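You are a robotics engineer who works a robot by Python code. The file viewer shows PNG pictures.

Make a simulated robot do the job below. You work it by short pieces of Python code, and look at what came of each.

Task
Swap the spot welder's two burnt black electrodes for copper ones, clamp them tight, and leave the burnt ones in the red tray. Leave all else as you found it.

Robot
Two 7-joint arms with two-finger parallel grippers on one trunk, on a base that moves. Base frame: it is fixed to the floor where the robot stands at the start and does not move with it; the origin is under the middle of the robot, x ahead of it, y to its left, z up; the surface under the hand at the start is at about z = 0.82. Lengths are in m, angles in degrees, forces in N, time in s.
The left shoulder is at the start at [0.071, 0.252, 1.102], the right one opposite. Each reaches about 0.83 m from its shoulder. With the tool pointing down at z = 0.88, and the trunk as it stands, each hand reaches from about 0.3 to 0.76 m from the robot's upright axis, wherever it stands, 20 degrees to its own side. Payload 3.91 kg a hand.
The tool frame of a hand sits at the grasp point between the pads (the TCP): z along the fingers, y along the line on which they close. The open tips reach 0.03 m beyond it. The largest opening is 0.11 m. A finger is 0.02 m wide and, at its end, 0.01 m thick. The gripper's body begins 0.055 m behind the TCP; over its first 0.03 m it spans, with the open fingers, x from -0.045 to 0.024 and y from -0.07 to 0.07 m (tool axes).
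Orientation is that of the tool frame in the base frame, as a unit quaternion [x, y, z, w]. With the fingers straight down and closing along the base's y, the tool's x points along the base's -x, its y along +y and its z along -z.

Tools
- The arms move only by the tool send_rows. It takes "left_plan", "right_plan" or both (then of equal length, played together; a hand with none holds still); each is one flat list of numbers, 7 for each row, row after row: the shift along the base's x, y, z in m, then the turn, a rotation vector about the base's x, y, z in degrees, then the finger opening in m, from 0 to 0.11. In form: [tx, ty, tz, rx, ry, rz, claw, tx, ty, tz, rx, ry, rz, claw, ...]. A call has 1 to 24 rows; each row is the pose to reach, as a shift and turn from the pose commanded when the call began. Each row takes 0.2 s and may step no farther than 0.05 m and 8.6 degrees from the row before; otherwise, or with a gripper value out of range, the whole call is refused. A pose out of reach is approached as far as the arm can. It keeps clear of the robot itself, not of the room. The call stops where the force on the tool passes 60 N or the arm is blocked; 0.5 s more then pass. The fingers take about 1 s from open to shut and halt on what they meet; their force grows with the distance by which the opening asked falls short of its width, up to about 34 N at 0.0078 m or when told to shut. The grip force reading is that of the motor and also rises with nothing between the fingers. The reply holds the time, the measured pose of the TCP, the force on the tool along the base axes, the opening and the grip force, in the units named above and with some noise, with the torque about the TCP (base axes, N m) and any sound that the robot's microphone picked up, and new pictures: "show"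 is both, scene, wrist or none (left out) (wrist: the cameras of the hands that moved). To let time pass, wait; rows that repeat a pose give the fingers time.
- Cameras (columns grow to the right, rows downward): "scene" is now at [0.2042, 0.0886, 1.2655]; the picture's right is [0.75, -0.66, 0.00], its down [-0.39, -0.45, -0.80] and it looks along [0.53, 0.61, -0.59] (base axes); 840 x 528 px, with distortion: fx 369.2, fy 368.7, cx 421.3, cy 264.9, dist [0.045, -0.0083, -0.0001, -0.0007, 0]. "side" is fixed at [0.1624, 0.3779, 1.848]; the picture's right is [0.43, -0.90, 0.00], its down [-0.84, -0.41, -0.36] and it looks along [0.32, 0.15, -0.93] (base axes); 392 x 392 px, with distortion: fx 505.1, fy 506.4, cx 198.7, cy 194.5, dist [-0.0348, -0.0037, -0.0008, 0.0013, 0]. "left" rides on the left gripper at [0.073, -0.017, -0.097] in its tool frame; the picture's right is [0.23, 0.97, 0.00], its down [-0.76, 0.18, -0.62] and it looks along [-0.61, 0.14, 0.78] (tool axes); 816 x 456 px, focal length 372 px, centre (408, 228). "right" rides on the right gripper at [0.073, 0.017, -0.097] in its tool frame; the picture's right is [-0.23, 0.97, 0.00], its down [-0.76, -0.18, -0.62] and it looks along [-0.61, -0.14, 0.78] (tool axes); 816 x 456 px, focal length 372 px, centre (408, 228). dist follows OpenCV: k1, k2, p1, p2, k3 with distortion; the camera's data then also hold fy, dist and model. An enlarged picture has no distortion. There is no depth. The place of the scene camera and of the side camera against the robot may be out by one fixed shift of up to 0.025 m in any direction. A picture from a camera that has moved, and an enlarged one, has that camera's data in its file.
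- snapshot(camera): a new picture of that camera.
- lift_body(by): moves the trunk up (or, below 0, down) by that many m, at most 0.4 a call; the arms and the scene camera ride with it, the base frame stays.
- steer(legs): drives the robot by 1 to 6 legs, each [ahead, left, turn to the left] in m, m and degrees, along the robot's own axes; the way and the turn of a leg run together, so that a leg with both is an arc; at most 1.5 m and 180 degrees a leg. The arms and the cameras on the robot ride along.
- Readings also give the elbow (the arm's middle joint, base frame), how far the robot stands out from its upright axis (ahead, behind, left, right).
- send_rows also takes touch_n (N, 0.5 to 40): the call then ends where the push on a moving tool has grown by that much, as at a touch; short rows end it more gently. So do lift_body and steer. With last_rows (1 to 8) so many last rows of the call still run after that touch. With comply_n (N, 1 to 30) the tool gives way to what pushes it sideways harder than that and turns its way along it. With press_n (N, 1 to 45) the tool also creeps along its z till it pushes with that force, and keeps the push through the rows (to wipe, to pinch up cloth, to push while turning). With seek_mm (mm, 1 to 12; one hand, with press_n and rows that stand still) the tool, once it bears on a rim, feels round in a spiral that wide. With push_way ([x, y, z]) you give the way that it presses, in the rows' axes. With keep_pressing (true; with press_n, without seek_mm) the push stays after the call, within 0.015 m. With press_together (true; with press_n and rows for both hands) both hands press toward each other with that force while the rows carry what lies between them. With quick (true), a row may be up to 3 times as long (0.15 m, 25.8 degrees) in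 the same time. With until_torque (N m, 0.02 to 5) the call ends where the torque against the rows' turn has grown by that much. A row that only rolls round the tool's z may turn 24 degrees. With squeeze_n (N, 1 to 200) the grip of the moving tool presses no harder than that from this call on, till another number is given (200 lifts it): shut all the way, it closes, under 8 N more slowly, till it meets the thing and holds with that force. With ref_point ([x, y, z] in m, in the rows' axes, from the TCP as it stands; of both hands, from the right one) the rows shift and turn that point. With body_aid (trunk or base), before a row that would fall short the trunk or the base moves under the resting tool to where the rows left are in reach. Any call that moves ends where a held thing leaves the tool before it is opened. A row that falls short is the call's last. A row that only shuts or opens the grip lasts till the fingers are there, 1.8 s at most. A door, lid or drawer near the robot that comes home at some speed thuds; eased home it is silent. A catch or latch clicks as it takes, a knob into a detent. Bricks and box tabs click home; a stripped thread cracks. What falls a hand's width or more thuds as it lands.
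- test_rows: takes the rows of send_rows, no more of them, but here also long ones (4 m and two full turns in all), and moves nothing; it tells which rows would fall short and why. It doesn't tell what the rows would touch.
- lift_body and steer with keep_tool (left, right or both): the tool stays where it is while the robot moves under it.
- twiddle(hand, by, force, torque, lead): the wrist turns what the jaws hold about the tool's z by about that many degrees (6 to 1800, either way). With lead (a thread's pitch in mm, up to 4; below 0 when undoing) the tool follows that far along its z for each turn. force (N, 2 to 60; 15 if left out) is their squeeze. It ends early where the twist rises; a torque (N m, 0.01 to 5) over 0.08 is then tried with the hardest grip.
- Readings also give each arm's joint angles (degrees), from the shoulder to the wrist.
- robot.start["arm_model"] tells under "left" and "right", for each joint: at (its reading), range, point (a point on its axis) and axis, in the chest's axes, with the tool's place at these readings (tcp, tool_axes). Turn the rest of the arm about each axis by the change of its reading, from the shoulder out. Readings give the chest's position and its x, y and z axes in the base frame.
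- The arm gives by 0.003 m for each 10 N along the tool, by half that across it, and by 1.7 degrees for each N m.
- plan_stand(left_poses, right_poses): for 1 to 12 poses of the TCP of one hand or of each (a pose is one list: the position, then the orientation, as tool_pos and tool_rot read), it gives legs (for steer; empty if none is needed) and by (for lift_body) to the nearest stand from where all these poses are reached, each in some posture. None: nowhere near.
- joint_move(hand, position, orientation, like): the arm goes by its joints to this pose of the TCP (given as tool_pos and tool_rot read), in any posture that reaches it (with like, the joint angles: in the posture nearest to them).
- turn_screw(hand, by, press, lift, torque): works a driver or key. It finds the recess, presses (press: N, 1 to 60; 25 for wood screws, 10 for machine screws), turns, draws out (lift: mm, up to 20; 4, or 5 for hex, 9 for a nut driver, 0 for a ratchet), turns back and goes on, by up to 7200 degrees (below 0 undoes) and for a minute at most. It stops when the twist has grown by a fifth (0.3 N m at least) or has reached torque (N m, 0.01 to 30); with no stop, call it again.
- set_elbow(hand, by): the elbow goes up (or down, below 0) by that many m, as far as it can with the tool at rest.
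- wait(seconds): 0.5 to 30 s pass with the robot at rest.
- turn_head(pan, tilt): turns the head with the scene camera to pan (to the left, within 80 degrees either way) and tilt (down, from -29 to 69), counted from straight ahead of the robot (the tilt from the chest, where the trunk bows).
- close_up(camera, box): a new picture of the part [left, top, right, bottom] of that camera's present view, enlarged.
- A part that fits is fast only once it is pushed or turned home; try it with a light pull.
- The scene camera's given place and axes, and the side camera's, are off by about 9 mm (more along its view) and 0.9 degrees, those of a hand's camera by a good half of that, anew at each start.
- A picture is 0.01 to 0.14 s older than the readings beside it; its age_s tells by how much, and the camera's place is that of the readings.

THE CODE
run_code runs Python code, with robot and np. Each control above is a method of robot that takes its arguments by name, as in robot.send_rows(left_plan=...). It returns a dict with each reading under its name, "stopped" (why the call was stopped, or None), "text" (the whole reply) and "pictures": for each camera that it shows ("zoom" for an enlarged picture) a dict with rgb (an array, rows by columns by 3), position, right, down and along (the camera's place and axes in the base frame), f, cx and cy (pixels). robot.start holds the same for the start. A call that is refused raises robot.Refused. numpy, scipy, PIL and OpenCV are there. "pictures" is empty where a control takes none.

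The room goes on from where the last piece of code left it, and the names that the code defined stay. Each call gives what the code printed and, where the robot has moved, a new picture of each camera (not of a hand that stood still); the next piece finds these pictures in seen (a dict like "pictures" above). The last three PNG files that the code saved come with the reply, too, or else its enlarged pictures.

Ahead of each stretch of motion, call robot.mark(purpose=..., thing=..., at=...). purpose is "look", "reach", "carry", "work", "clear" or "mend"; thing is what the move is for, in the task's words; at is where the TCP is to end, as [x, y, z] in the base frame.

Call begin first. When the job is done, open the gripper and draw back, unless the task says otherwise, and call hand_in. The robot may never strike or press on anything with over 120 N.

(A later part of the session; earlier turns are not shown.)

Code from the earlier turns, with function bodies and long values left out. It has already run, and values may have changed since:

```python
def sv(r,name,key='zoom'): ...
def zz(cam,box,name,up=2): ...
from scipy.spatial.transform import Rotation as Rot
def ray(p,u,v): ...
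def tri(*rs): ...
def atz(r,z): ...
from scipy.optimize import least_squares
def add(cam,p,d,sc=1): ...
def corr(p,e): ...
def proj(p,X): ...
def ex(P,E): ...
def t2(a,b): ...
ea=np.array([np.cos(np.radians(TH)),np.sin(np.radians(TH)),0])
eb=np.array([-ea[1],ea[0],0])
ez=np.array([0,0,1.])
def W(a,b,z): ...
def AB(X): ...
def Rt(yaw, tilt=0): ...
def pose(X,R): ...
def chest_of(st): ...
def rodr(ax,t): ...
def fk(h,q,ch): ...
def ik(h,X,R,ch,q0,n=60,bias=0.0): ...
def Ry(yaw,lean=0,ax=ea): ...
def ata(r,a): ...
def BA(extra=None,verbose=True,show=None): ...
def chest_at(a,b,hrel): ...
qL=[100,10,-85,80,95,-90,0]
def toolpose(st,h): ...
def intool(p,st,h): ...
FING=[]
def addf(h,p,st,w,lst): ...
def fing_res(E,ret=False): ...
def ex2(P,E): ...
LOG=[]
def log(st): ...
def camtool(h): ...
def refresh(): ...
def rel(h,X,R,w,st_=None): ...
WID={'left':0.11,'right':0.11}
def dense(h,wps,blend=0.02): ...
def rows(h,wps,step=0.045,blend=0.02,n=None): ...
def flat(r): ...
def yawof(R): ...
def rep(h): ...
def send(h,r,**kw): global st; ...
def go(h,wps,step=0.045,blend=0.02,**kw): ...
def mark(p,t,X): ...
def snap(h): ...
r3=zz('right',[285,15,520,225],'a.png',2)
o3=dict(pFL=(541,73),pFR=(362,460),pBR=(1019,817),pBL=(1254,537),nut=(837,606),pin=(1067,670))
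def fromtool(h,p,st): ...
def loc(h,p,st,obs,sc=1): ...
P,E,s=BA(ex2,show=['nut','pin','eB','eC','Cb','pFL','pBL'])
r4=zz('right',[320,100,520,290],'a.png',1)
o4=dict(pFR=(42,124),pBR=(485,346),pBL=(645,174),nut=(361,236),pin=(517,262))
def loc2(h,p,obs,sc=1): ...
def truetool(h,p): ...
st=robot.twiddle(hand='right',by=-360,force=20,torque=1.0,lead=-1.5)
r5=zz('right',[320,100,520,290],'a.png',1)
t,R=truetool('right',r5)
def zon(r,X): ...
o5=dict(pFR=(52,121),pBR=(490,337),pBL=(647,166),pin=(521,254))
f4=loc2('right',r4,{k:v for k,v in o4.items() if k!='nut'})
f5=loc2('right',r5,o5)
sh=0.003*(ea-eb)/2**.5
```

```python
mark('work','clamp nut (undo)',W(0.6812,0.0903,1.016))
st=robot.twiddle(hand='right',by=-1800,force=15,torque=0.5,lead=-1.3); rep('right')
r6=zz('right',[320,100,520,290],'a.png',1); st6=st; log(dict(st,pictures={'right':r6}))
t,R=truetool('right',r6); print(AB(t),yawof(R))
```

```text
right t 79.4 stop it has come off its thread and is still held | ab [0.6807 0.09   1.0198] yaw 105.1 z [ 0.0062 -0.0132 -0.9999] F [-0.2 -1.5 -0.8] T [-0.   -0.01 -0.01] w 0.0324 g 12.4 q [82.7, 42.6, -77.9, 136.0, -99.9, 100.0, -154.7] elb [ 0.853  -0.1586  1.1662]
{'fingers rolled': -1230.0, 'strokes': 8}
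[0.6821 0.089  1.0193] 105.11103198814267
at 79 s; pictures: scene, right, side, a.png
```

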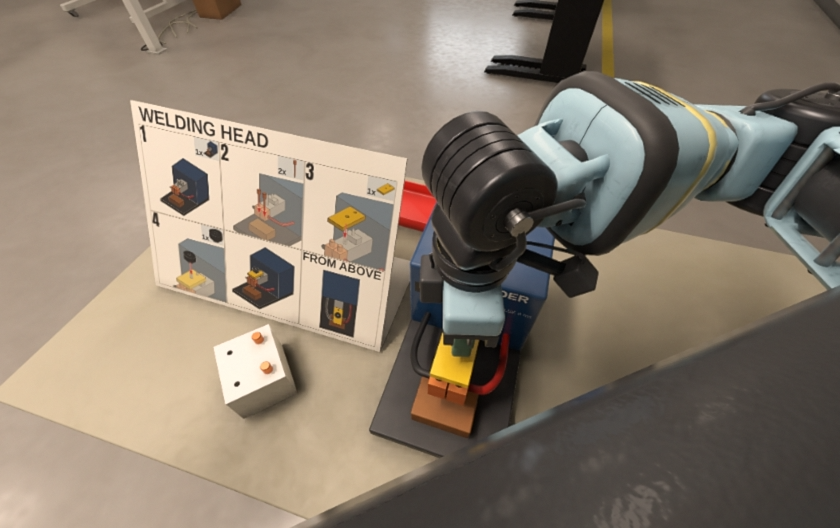

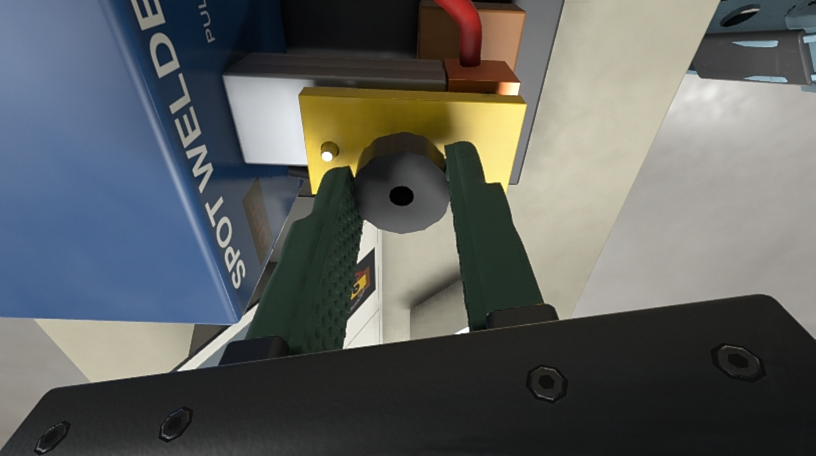

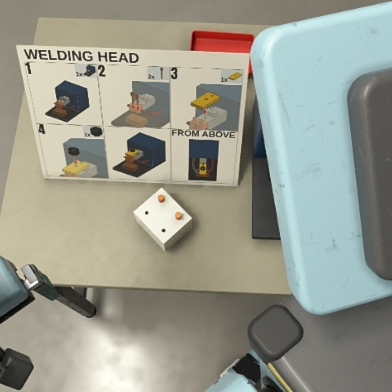

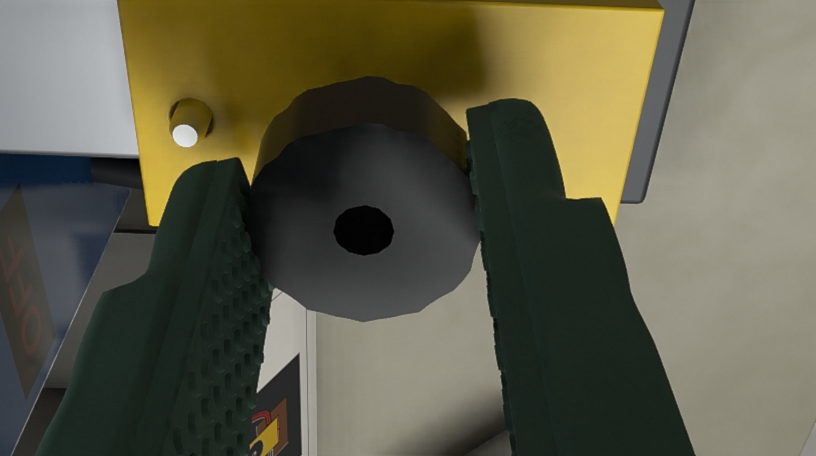

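```python
r6b=zz('right',[285,70,545,215],'b.png',2)
t,R=toolpose(st,'right'); WID['right']=0.0
NPARK=W(0.79,-0.12,0.859)
mark('carry','clamp nut',NPARK)
r=rows('right',[(t+0.05*ez,R,0.0),(W(0.72,-0.10,1.06),Ry(40),0.0),(NPARK+0.08*ez,Ry(0),0.0),(NPARK+0.012*ez,Ry(0),0.0)],step=0.04,blend=0.012)
print(len(r)); print(np.array([np.r_[AB(np.array(x[:3])+t),x[3:6]] for x in r]))
print(robot.test_rows(right_plan=flat(r))['text'])
```

```text
21
[[   0.6807    0.09      1.035     0.        0.       -0.0011]
 [   0.681     0.0885    1.0624    0.0065    0.0018   -0.5005]
 [   0.6842    0.0731    1.0689    0.0752    0.021    -5.7701]
 [   0.6881    0.0541    1.0679    0.1602    0.0447  -12.2993]
 [   0.692     0.035     1.067     0.2453    0.0685  -18.8301]
 [   0.696     0.016     1.066     0.3303    0.0923  -25.3608]
 [   0.6999   -0.0031    1.065     0.4154    0.116   -31.8916]
 [   0.7039   -0.0222    1.064     0.5005    0.1398  -38.4224]
 [   0.7078   -0.0412    1.063     0.5855    0.1635  -44.9532]
 [   0.7118   -0.0603    1.062     0.6706    0.1873  -51.484 ]
 [   0.7157   -0.0793    1.0611    0.7557    0.2111  -58.0147]
 [   0.7203   -0.097     1.0584    0.8352    0.2287  -64.5456]
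 [   0.7305   -0.103     1.0419    0.8683    0.1943  -71.0767]
 [   0.7419   -0.1063    1.0222    0.8892    0.1464  -77.608 ]
 [   0.7533   -0.1095    1.0024    0.9086    0.0969  -84.1392]
 [   0.7647   -0.1128    0.9826    0.9265    0.0456  -90.6704]
 [   0.7762   -0.1161    0.9629    0.9429   -0.0073  -97.2017]
 [   0.7871   -0.1192    0.9422    0.9569   -0.0594 -103.4153]
 [   0.79     -0.12      0.909     0.9605   -0.0738 -105.0955]
 [   0.79     -0.12      0.8837    0.9605   -0.0738 -105.0996]
 [   0.79     -0.12      0.871     0.9605   -0.0738 -105.0996]]
right hand would fall short: row 6, 7, 8, 9, 10, 11, 12, 13, 14, 15, 16, 17, 18 (row 6: joint 4 at its end (1 is at the shoulder); short by 0.018 m and 6.0 degrees; another posture of the arm reaches the last pose; with body_aid the robot looks for a place from which the rows are in reach)
at 79 s; pictures: scene, side, b.png
```

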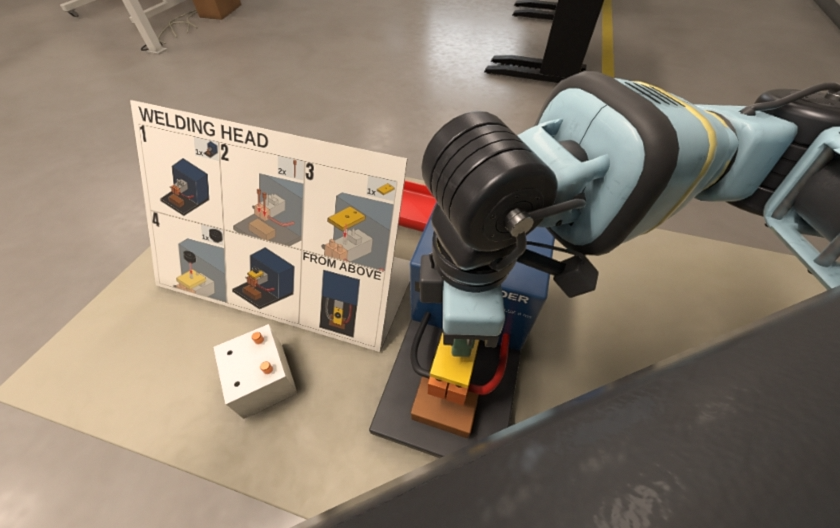

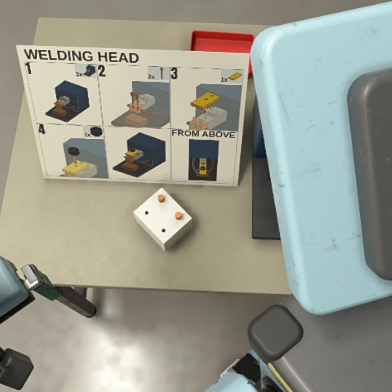

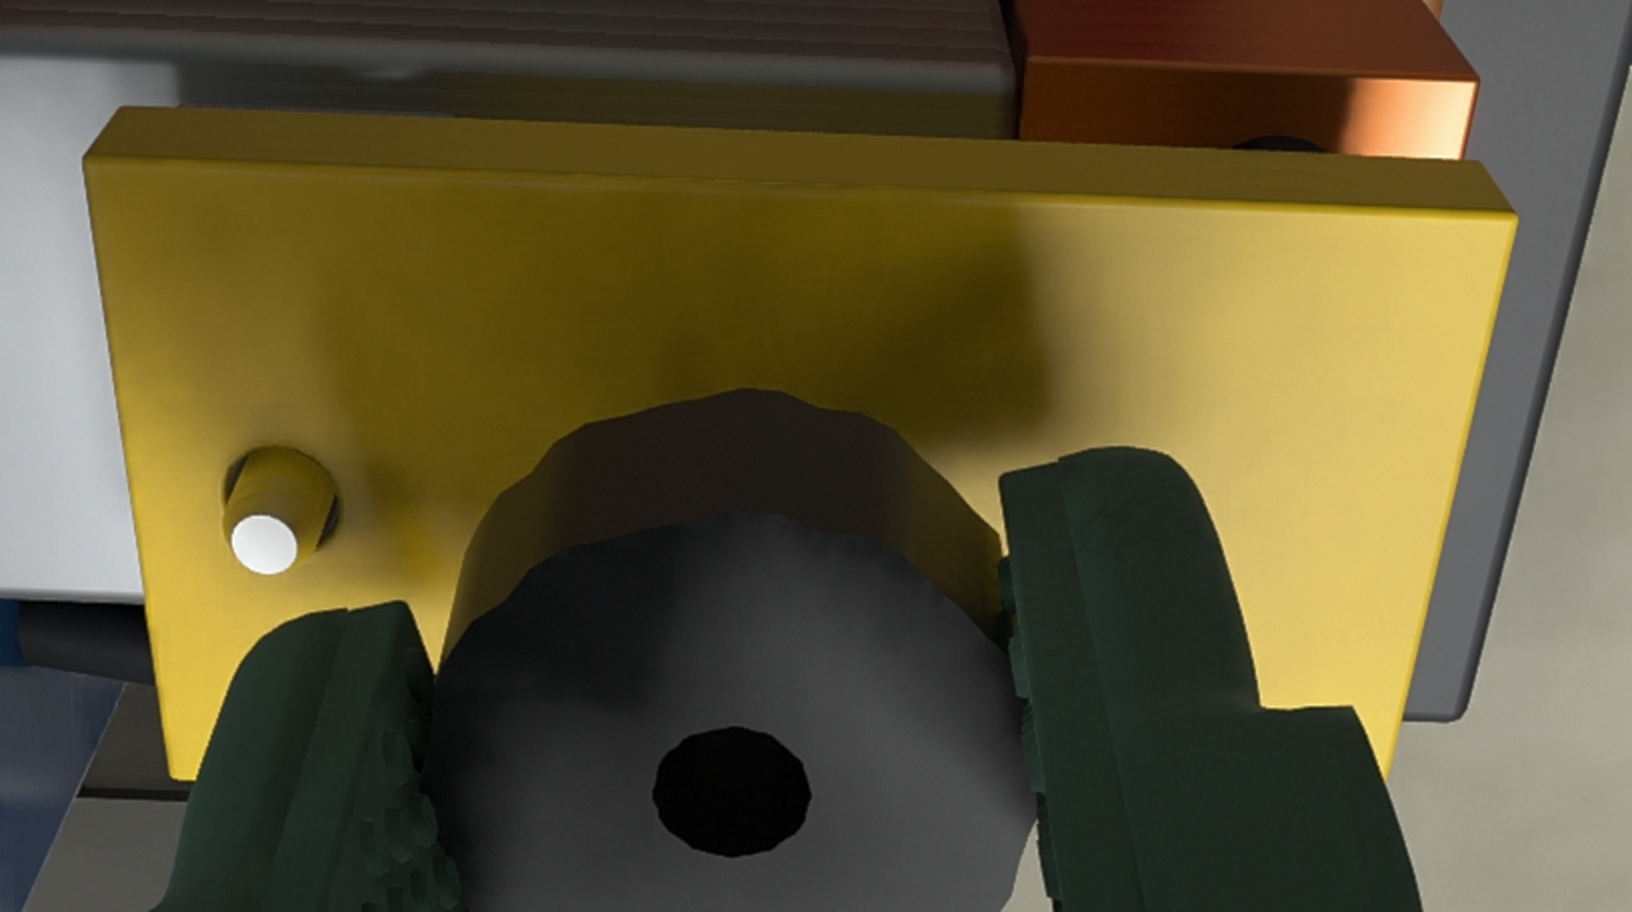

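```python
add('right',r6b,dict(pBR=(82,157),pFR=(1520,216),pBL=(170,781),pin=(264,544),hTR=(1480,79)),2)
addf('right',r6b,st6,0.0324,[(1,-1,405/2,599/2),(1,1,997/2,473/2)])
add('right',r4,o4); add('right',r5,o5)
NPARK=W(0.82,-0.125,0.859)
mark('carry','clamp nut',NPARK)
go('right',[(t+0.055*ez,R,0.0),(W(0.77,0.0,1.08),Ry(65),0.0),(W(0.82,-0.12,1.05),Ry(25),0.0),(NPARK+0.06*ez,Ry(0),0.0),(NPARK+0.010*ez,Ry(0),0.0)],step=0.04,blend=0.014,squeeze_n=15)
if not st['stopped']:
    send('right',[[0,0,-0.002*i,0,0,0,0.0] for i in range(1,9)],touch_n=2.5)
r7=zz('right',[320,100,520,290],'a.png',1); st7=st; log(dict(st,pictures={'right':r7}))
t,R=truetool('right',r7); print(AB(t),yawof(R),AB(R.apply([0,0,1])))
```

```text
right t 83.9 stop None | ab [ 0.8218 -0.1249  0.8711] yaw 0.2 z [-0.002   0.0004 -1.    ] F [ 0.3 -0.7 -0.7] T [0.   0.01 0.02] w 0.0324 g 12.5 q [61.9, 86.1, -86.8, 125.9, -115.3, 63.2, -95.0] elb [ 0.7714 -0.3916  1.2104]
{"right joints allow a turn about the tool's z of": [260.0, -70.0]}
right t 85.7 stop stopped in row 6 (right hand): the force on the tool changed by as much as was asked; the commanded pose now lies on the row's line, as far along as the tool got | ab [ 0.8215 -0.1276  0.8595] yaw 0.2 z [-0.0004 -0.002  -1.    ] F [-0.7 -0.2  0.5] T [-0.02 -0.    0.  ] w 0.0324 g 12.8 q [60.8, 85.2, -87.3, 124.6, -116.4, 61.9, -94.9] elb [ 0.775  -0.3858  1.2073]
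{"right joints allow a turn about the tool's z of": [260.0, -70.0], 'stopped in row 6 (right hand)': "the force on the tool changed by as much as was asked; the commanded pose now lies on the row's line, as far along as the tool got"}
[ 0.8212 -0.1262  0.8604] 0.2843762481864916 [-0.0014 -0.0039 -1.    ]
at 86 s; pictures: scene, right, side, a.png
```

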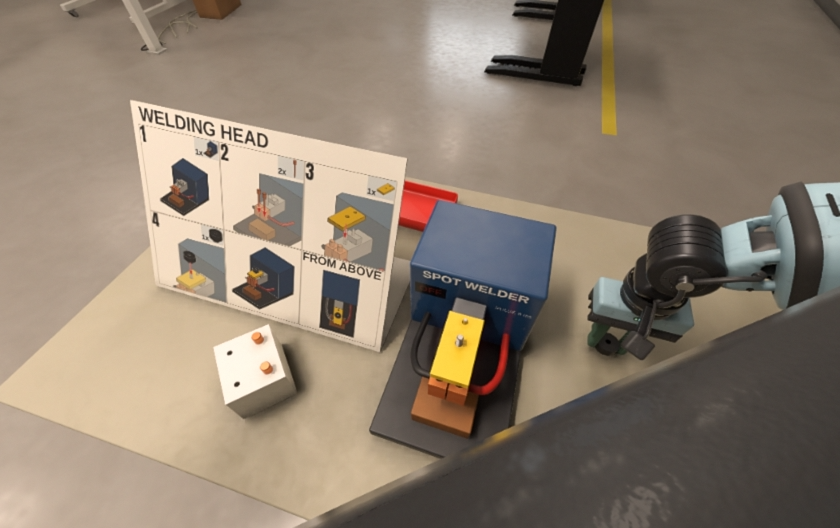

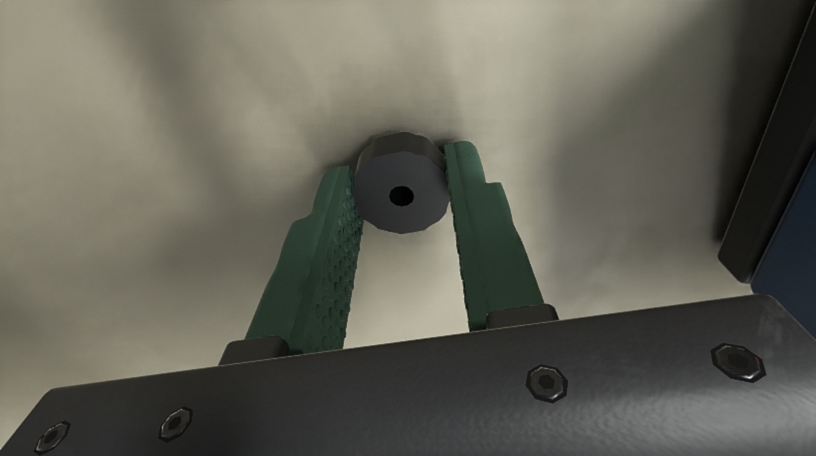

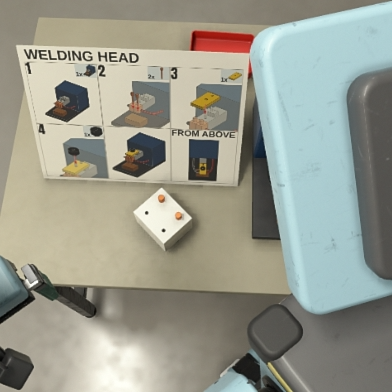

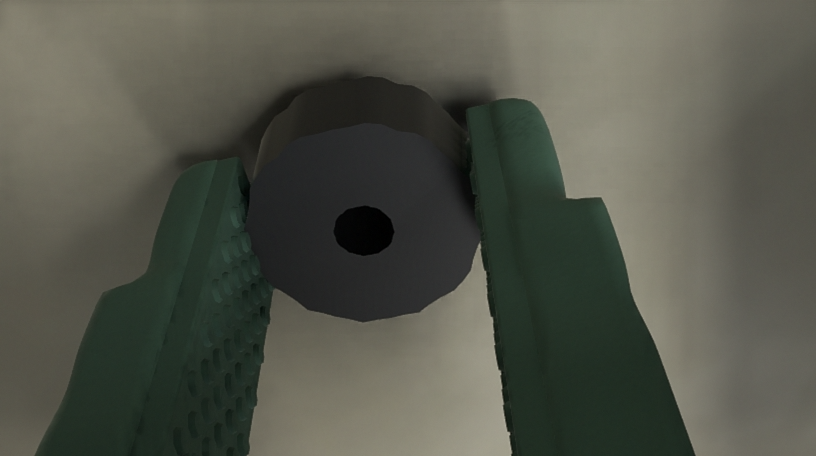

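```python
NP_true=truetool('right',r7)[0]
t,R=toolpose(st,'right'); RWAIT=W(0.82,-0.12,1.04)
mark('clear','clamp nut',RWAIT)
WID['right']=0.046
r=[[0,0,0,0,0,0,0.046]]+rows('right',[(t+0.04*ez,R,0.046),(RWAIT,Ry(-20),0.024)],step=0.04,blend=0.012)
tx=robot.test_rows(right_plan=flat(r))['text']; assert 'every' in tx,tx
send('right',r)
refresh()
P,E,s=BA(ex2,show=['nut','pin','eB','eC','Cb','pFL','pBL','pFR','pBR','tL','tR','hTL']); print(fing_res(E,True)[0])
ch=chest_of(st); q0=np.array(st['left_joint angles'])
for X in (W(0.66,0.10,1.10),W(0.55,0.25,1.15)):
  q1,e,pts=ik('left',X,Ry(0),ch,qL,60); print(q1.round(),e)
  for u in np.linspace(0,1,9):
    p_,T_,pts,_=fk('left',q0+(q1-q0)*u,ch); print(AB(p_),AB(T_[:,2]),AB(pts[3]))
s9=zz('scene',[415,300,505,400],'a.png',1)
```

```text
right t 87.8 stop None | ab [ 0.8182 -0.1178  1.0416] yaw -19.8 z [ 0.0007  0.0019 -1.    ] F [-0.9  0.   0. ] T [0.04 0.   0.01] w 0.0264 g 0.1 q [74.6, 95.0, -67.2, 137.0, -91.4, 85.6, -78.3] elb [ 0.7482 -0.4187  1.2536]
{"right joints allow a turn about the tool's z of": [250.0, -90.0]}
cost 52.7 437 worst left ('Cb', 186.0, 213.0) 1.8
scene [-0.0003  0.0094  0.0127] [ 0.3731  0.2652 -0.2432] sd [0.0012 0.0019 0.0016]
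side [0.008  0.0001 0.0091] [-0.231  -0.0037  0.2108] sd [0.0036 0.0036 0.0023]
left [-0.0042  0.0068 -0.0026] [ 0.0453 -0.3864  0.0855] sd [0.0003 0.0013 0.0017]
right [ 0.0032 -0.0003  0.0073] [ 0.1214 -0.5042 -0.2413] sd [0.0003 0.0013 0.0016]
Cb ab [0.6085 0.3039 0.8243] [0.0005 0.0005 0.0022]
eB ab [0.6443 0.3662 0.9017] [0.0005 0.0006 0.0021]
eC ab [0.6094 0.3303 0.9018] [0.0005 0.0005 0.0021]
hTL ab [0.6339 0.1124 0.9481] [0.0003 0.0003 0.002 ]
nut ab [0.6824 0.0896 0.9942] [0.0003 0.0002 0.002 ]
pBL ab [0.7223 0.1113 0.9721] [0.0003 0.0002 0.002 ]
pBR ab [0.7222 0.0676 0.9721] [0.0003 0.0002 0.002 ]
pFL ab [0.6366 0.1114 0.9721] [0.0003 0.0003 0.002 ]
pFR ab [0.6364 0.0678 0.972 ] [0.0002 0.0002 0.002 ]
pin ab [0.7124 0.0894 0.978 ] [0.0003 0.0002 0.002 ]
tL ab [0.6465 0.1017 0.8878] [0.0007 0.0005 0.0021]
tR ab [0.6465 0.0774 0.8878] [0.0007 0.0005 0.0021]
[0.0097 0.0004 0.0246]
[107.  -9. -86.  97.  96. -92.  67.] 7.977511058166156e-05
[0.3547 0.5026 1.2704] [ 0.0014 -0.0006 -0.9999] [0.0514 0.4485 1.4391]
[0.3365 0.5386 1.2329] [ 0.2027 -0.1523 -0.9673] [0.0111 0.4753 1.35  ]
[0.3599 0.5482 1.181 ] [ 0.3436 -0.3147 -0.8848] [0.0194 0.503  1.2571]
[0.4236 0.5268 1.1377] [ 0.3901 -0.4732 -0.7898] [0.0741 0.5277 1.1808]
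[0.5084 0.471  1.1177] [ 0.3344 -0.5962 -0.7298] [0.1635 0.5422 1.1368]
[0.5874 0.3842 1.1193] [ 0.2042 -0.6391 -0.7414] [0.2699 0.5382 1.1317]
[0.64   0.2792 1.1272] [ 0.0597 -0.559  -0.827 ] [0.3735 0.5089 1.1623]
[0.6607 0.1771 1.1236] [-0.0266 -0.337  -0.941 ] [0.4575 0.4519 1.216 ]
[0.66 0.1  1.1 ] [ 0.     -0.0001 -0.9999] [0.5113 0.3701 1.2752]
[111.  23. -80. 124. 105. -96.  63.] 2.2390716470593643e-05
[0.3547 0.5026 1.2704] [ 0.0014 -0.0006 -0.9999] [0.0514 0.4485 1.4391]
[0.3307 0.5203 1.2411] [ 0.1388 -0.1116 -0.984 ] [0.0109 0.4646 1.3716]
[0.338  0.5199 1.2043] [ 0.2461 -0.2329 -0.9408] [0.0045 0.4862 1.2999]
[0.3734 0.5016 1.1738] [ 0.2981 -0.3499 -0.888 ] [0.0321 0.5117 1.2375]
[0.4246 0.4656 1.1577] [ 0.2839 -0.4392 -0.8523] [0.0881 0.5364 1.1961]
[0.4765 0.4139 1.1551] [ 0.214  -0.471  -0.8557] [0.1628 0.5542 1.1831]
[0.5169 0.3532 1.1585] [ 0.1186 -0.416  -0.9015] [0.2445 0.5584 1.1998]
[0.5406 0.2943 1.1585] [ 0.0365 -0.2569 -0.9657] [0.3217 0.5439 1.242 ]
[0.55 0.25 1.15] [-0.      0.     -0.9999] [0.3851 0.5078 1.3005]
at 88 s; pictures: scene, right, side, a.png
```

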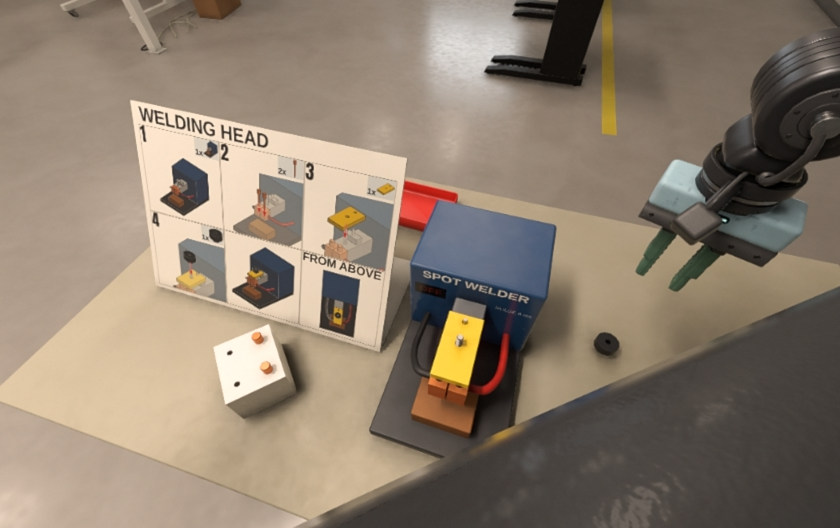

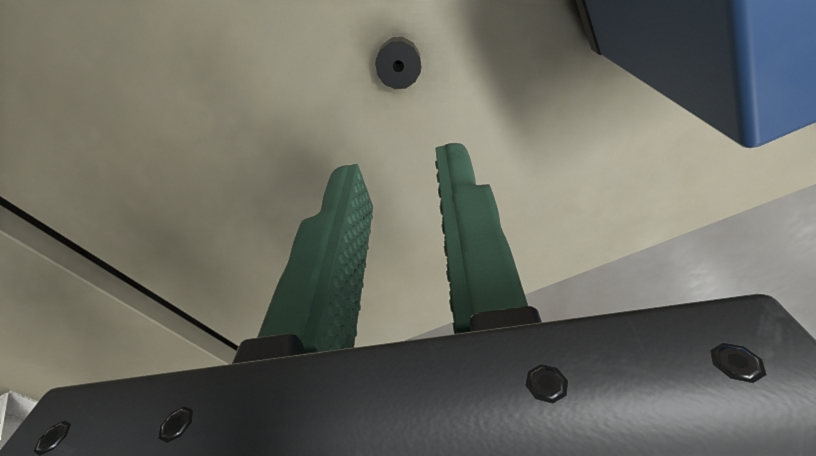

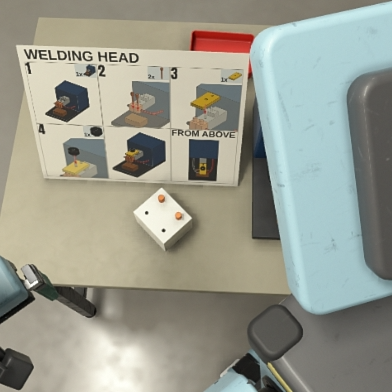

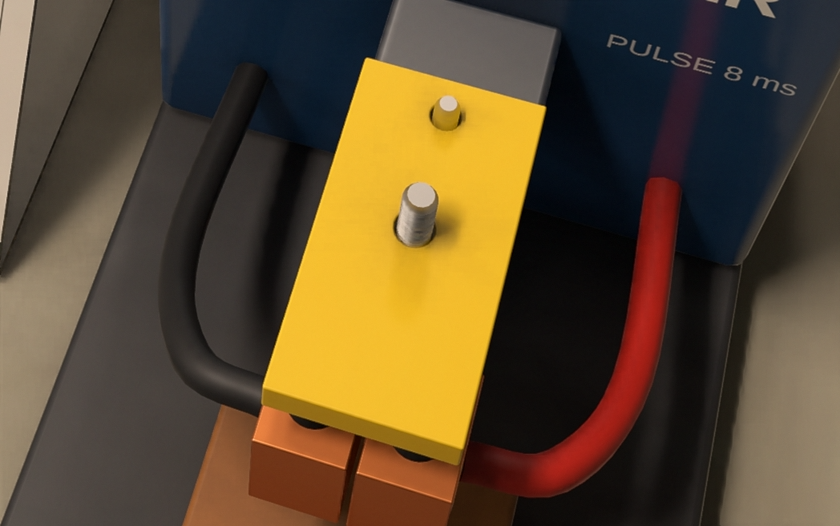

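```python
PL=W(0.680,0.0895,0.9845)
mark('reach','yellow clamp plate',PL)
X=W(0.60,0.18,1.14); q1,e,_=ik('left',X,Ry(0),ch,qL,60)
st=robot.joint_move(hand='left',position=[float(v) for v in X],orientation=[float(v) for v in Ry(0).as_quat()],like=[float(v) for v in q1]); rep('left')
if not st['stopped']:
    go('left',[(W(0.675,0.095,1.06),Ry(0),0.06),(W(0.680,0.0895,1.02),Ry(0),0.058)],step=0.035,blend=0.012)
    l6=zz('left',[310,50,510,260],'a.png',2); stl6=st; log(dict(st,pictures={'left':l6}))
```

```text
Traceback (most recent call last):
  File "code36", line 4, in <module>
    st=robot.joint_move(hand='left',position=[float(v) for v in X],orientation=[float(v) for v in Ry(0).as_quat()],like=[float(v) for v in q1]); rep('left')
Refused: it found no way there; nothing moved
at 88 s; pictures: scene, side
```

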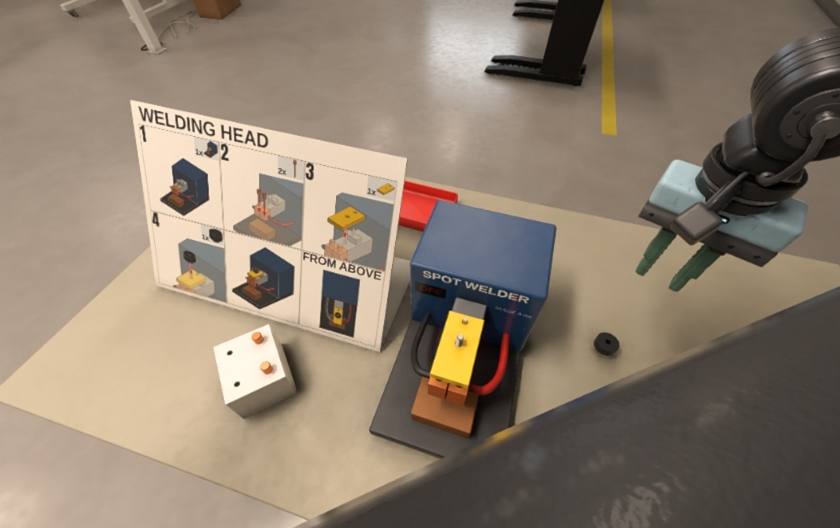

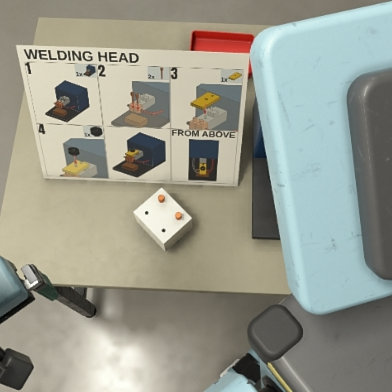

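```python
ok=False
for X in (W(0.67,0.11,1.08),W(0.64,0.20,1.09),W(0.60,0.28,1.10),W(0.55,0.36,1.13)):
    q1,e,_=ik('left',X,Ry(0),ch,qL,60)
    try:
        st=robot.joint_move(hand='left',position=[float(v) for v in X],orientation=[float(v) for v in Ry(0).as_quat()],like=[float(v) for v in q1]); ok=True; print(AB(X),q1.round()); rep('left'); break
    except robot.Refused as e_: print(AB(X),q1.round(),e_)
if ok and not st['stopped']:
    r=rows('left',[(W(0.678,0.092,1.05),Ry(0),0.06),(W(0.680,0.0895,1.02),Ry(0),0.058)],step=0.03,blend=0.012)
    print(robot.test_rows(left_plan=flat(r))['text'])
```

```text
[0.67 0.11 1.08] [105.  -8. -88.  95.  93. -91.  64.] it found no way there; nothing moved
[0.64 0.2  1.09] [105.   7. -87. 106.  94. -92.  60.] it found no way there; nothing moved
[0.6  0.28 1.1 ] [106.  22. -86. 115.  96. -94.  53.] it found no way there; nothing moved
[0.55 0.36 1.13] [108.  38. -83. 120. 100. -97.  43.] it found no way there; nothing moved
at 88 s; pictures: scene, side
```

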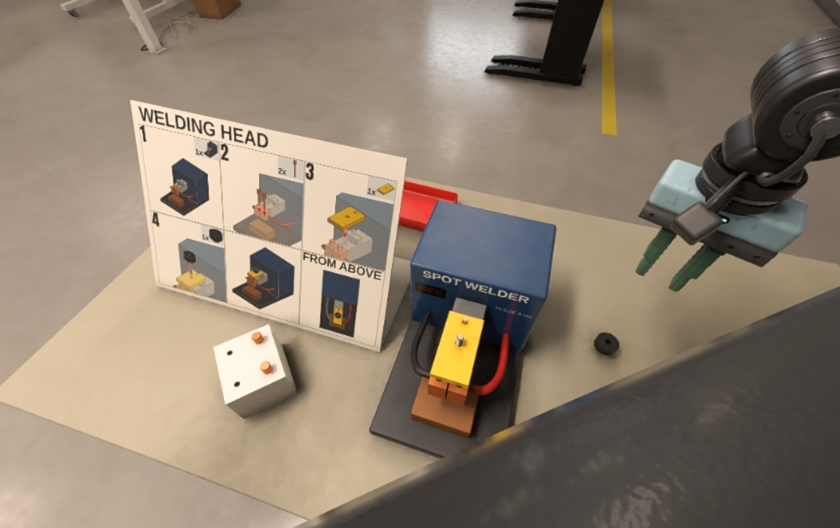

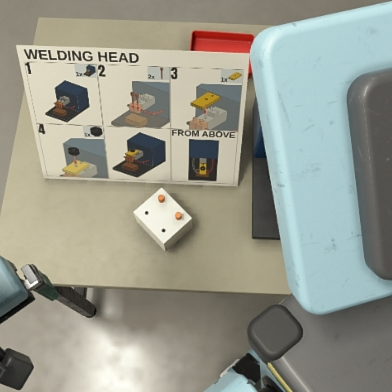

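```python
PL=W(0.680,0.0895,0.9886)
mark('reach','yellow clamp plate',PL)
go('right',[(W(0.78,-0.02,1.07),Ry(-8),0.045),(W(0.685,0.085,1.06),Ry(0),0.056),(W(0.680,0.0895,1.012),Ry(0),0.056)],step=0.04,blend=0.012)
def tt(h='right'):
    global TT
    p=snap(h); t,R=truetool(h,p); TT=(t,R); print('true',AB(t),'yaw %.2f'%yawof(R),AB(R.apply([0,0,1]))); return t,R
# freeze the camera-in-tool reference that the calibration used
CT={h:{k:[f for f in FING if f[0]==h][0][1][k] for k in ('position','right','down','along')} for h in ('left','right')}
def camtool(h): return CT[h],None
tt(); r8=zz('right',[310,60,510,270],'a.png',2); st8=st
```

```text
right t 90.3 stop None | ab [0.682  0.0894 1.0107] yaw -0.1 z [ 0.0031 -0.0047 -1.    ] F [-0.6 -0.2  0.1] T [-0.01 -0.02  0.03] w 0.0568 g 0.1 q [83.3, 43.4, -80.3, 136.1, -101.0, 97.7, -49.6] elb [ 0.8536 -0.1614  1.1668]
{"right joints allow a turn about the tool's z of": [220.0, -120.0]}
true [0.6813 0.0901 1.012 ] yaw -0.08 [ 0.0004 -0.0043 -1.    ]
at 90 s; pictures: scene, right, side, a.png
```

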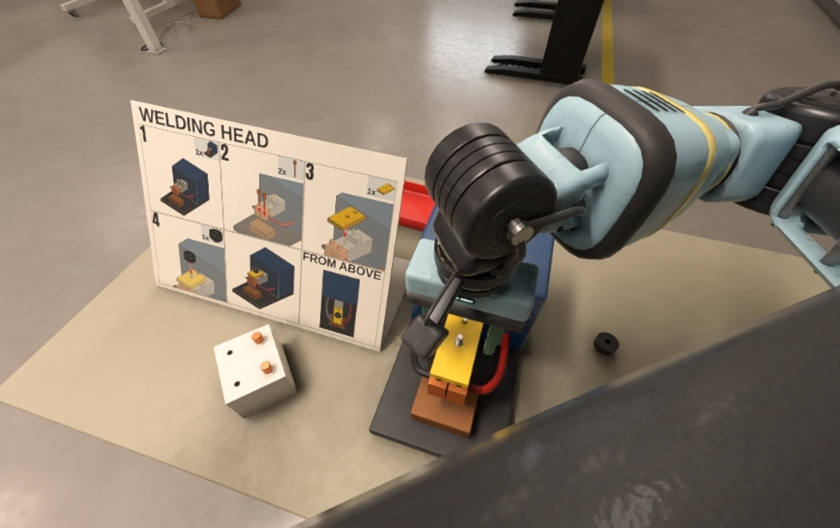

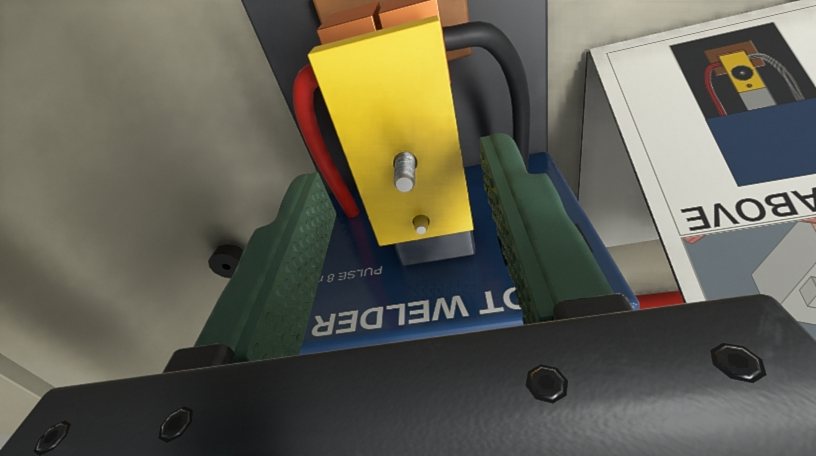

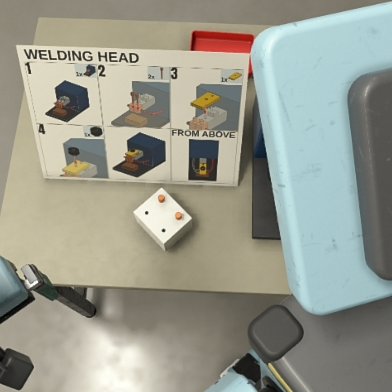

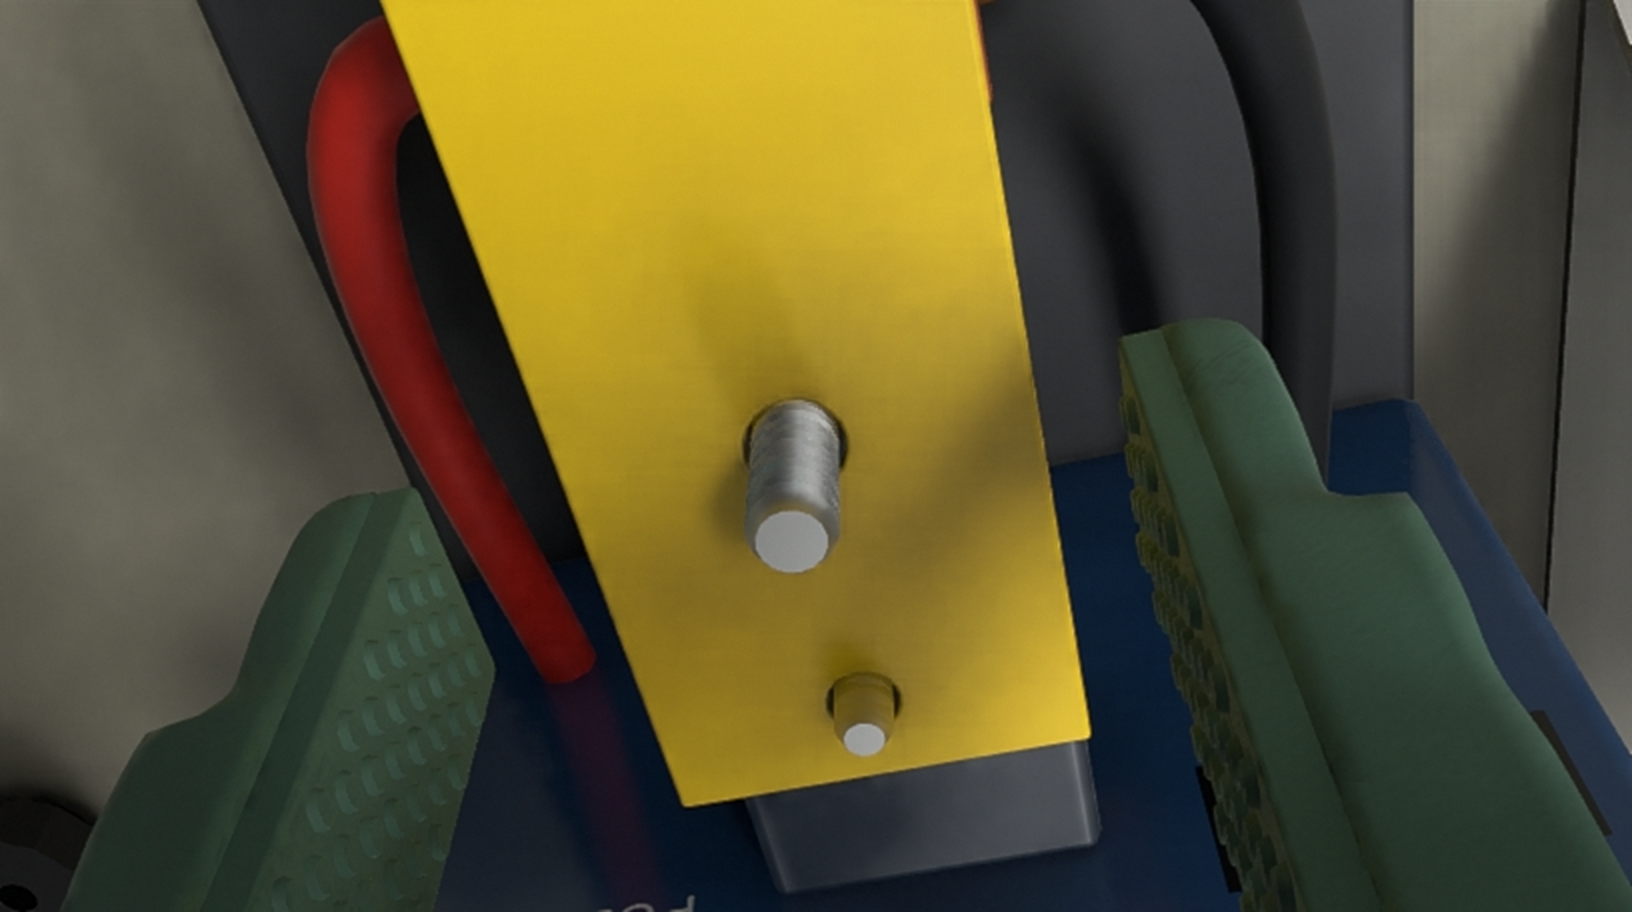

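```python
o8=dict(pin=(864,739),pBR=(684,807),pBL=(1091,738))
f8=loc2('right',r8,o8,2)
add('right',r8,dict(o8,stud=(791,541)),2); add('scene',s9,dict(stud=(421,195),pin=(448,104),pBL=(365,58),pBR=(546,107),pFL=(263,388),pFR=(463,450)))
print('stud',AB(zon(ray(corr(r8,E['right']),791/2,541/2),P['nut']+f8)-f8))
d=PL+f8-TT[0]; d=d-ea*(d@ea); print(AB(d))
assert np.linalg.norm(d[:2])<0.002
r=[list(d*k)+[0,0,0,w] for k,w in ((0.35,0.056),(0.75,0.056),(1,0.056),(1,0.0))]
send('right',r,squeeze_n=20); tt()
r9=zz('right',[310,60,510,290],'a.png',2); st9=st; TT9=TT
```

```text
loc2 offset ab [-0.      0.001   0.0011] rot [-0.0006  0.0063  0.0128] res 0.4
stud [0.6824 0.0895 0.9885]
[ 0.      0.0004 -0.0223]
right t 92.0 stop None | ab [0.6809 0.0908 0.9896] yaw -0.0 z [-0.0039  0.0008 -1.    ] F [ 0.2 -0.7 -0.2] T [-0.03  0.   -0.03] w 0.0435 g 13.4 q [80.7, 43.5, -82.2, 135.2, -105.2, 95.7, -50.7] elb [ 0.852  -0.1638  1.158 ]
{"right joints allow a turn about the tool's z of": [230.0, -120.0]}
true [0.6815 0.091  0.9885] yaw -0.12 [-0.0024  0.0013 -1.    ]
at 92 s; pictures: scene, right, side, a.png
```

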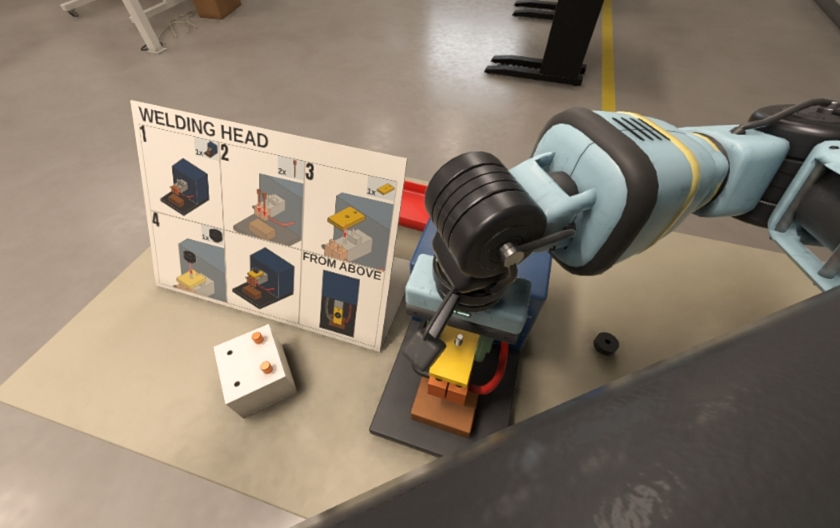

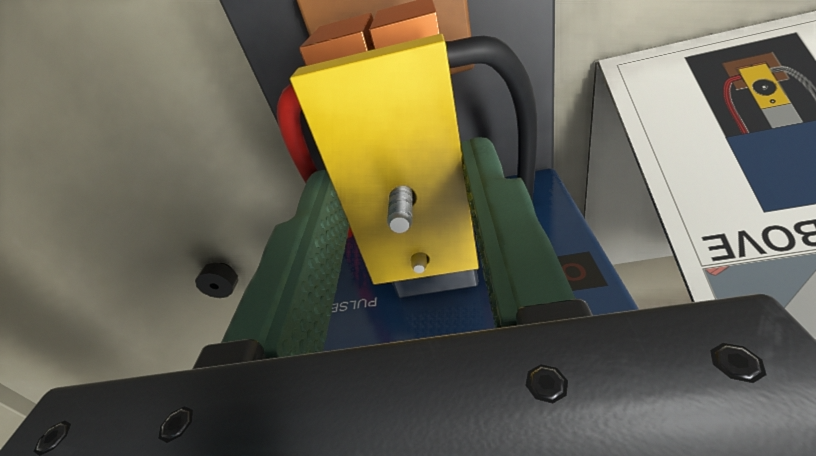

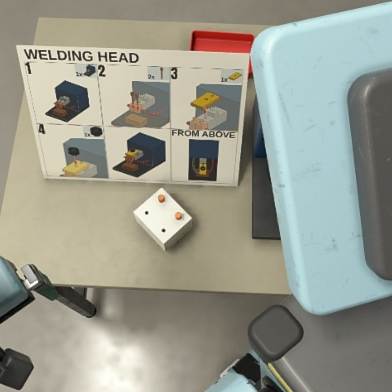

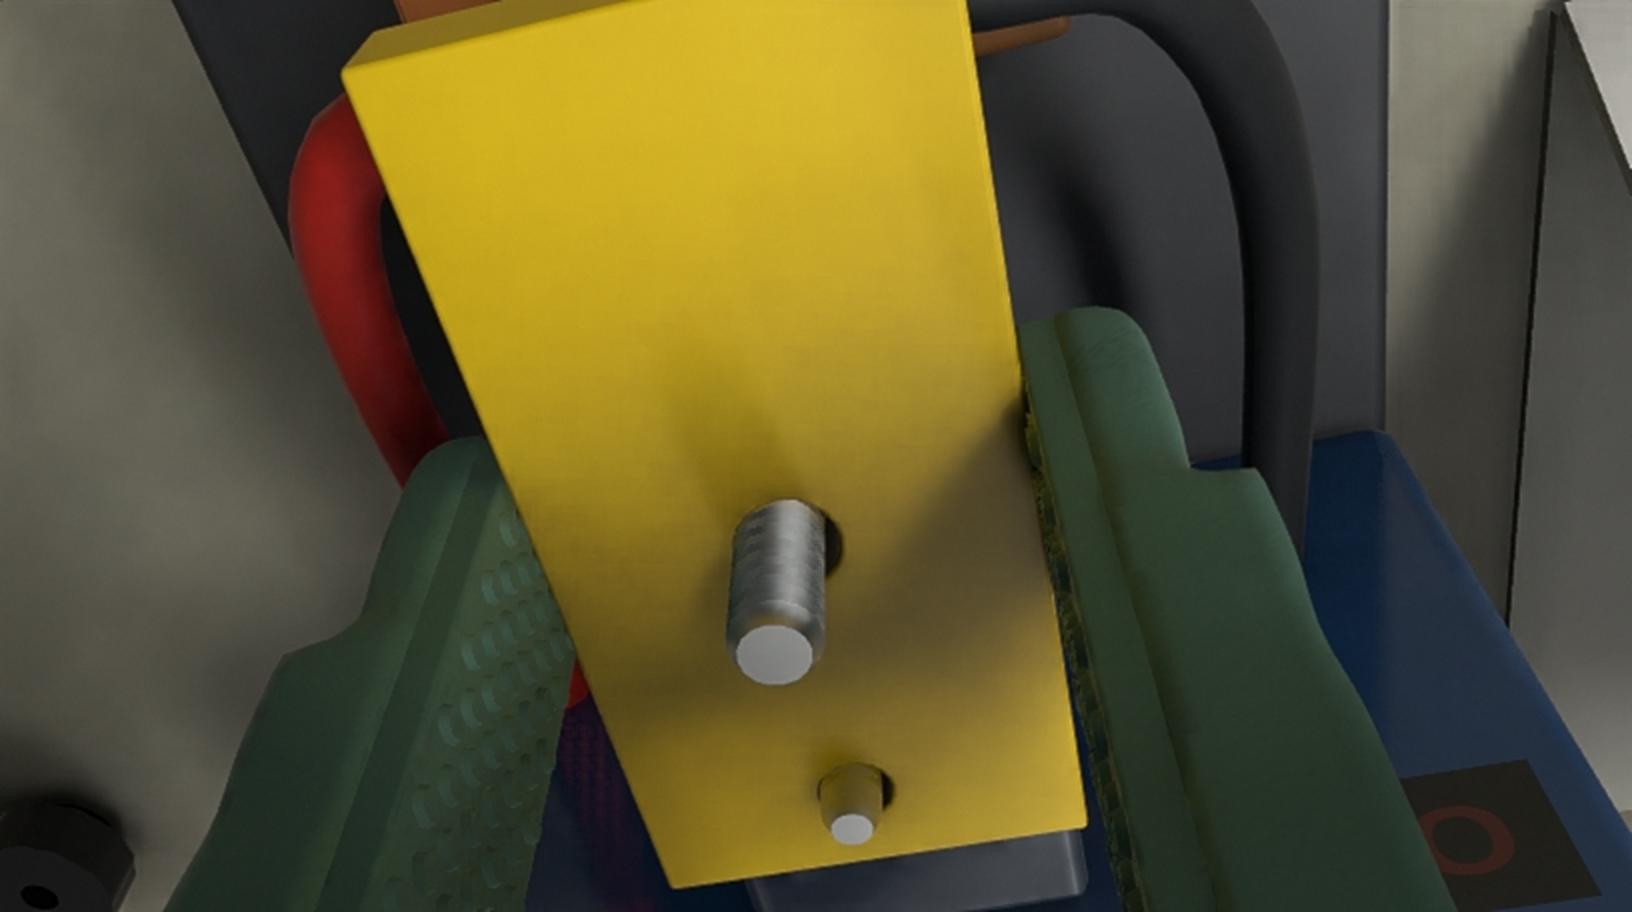

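```python
PPARK=W(0.915,-0.125,0.8513)
mark('carry','yellow clamp plate',PPARK)
t,R=toolpose(st,'right'); sb=-0.0006*eb
def chain(h,pre,wps,step=0.04,blend=0.014):
    # pre: rows given as they are; then a smooth path from the last of them
    global st
    t,R=toolpose(st,h); keep=st; w0=WID[h]
    t1=t+np.array(pre[-1][:3]); R1=Rot.from_rotvec(pre[-1][3:6],degrees=True)*R
    st=dict(keep); st[h+'_tool_pos']=t1; st[h+'_tool_rot']=R1.as_quat(); WID[h]=pre[-1][6]
    try: r=rows(h,wps,step,blend)
    finally: st=keep; WID[h]=w0
    return [list(map(float,x)) for x in pre]+[rel(h,t1+np.array(x[:3]),Rot.from_rotvec(x[3:6],degrees=True)*R1,x[6]) for x in r]
def sendt(h,r,**kw):
    assert len(r)<=24,len(r)
    tx=robot.test_rows(**{h+'_plan':flat(r)})['text']; assert 'every row is in reach' in tx,tx
    return send(h,r,**kw)
pre=[list(sb+z*ez)+[0,0,0,0] for z in (0.004,0.012,0.022,0.034)]
r=chain('right',pre,[(t+0.075*ez,R,0),(W(0.80,-0.02,1.07),Ry(0),0),(W(0.91,-0.12,1.02),Ry(0),0),(PPARK+0.009*ez,Ry(0),0)],step=0.042)
sendt('right',r)
if not st['stopped']:
    send('right',[[0,0,-0.002*i,0,0,0,0.0] for i in range(1,9)],touch_n=2.5)
tt(); r10=zz('right',[310,60,510,290],'a.png',1); TT10=TT
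s10=zz('scene',[415,305,505,405],'b.png',1)
```

```text
right t 96.3 stop None | ab [ 0.9148 -0.125   0.8588] yaw -0.0 z [ 0.0074 -0.0036 -1.    ] F [-0.5 -0.1  0.2] T [-0.02  0.01 -0.03] w 0.043 g 19.9 q [67.1, 80.6, -86.5, 106.7, -105.8, 62.7, -110.7] elb [ 0.7909 -0.3684  1.1946]
{"right joints allow a turn about the tool's z of": [280.0, -60.0]}
right t 98.1 stop stopped in row 7 (right hand): the force on the tool changed by as much as was asked; the commanded pose now lies on the row's line, as far along as the tool got | ab [ 0.9145 -0.1255  0.8496] yaw -0.0 z [ 0.0074 -0.0036 -1.    ] F [-0.4  0.7 -0.2] T [ 0.03 -0.02  0.01] w 0.043 g 19.7 q [66.2, 79.8, -86.8, 105.7, -106.3, 61.6, -110.6] elb [ 0.7913 -0.3616  1.1922]
{"right joints allow a turn about the tool's z of": [280.0, -60.0], 'stopped in row 7 (right hand)': "the force on the tool changed by as much as was asked; the commanded pose now lies on the row's line, as far along as the tool got"}
true [ 0.9147 -0.1254  0.8488] yaw -0.04 [ 0.0065 -0.0017 -1.    ]
at 98 s; pictures: scene, right, side, a.png, b.png
```

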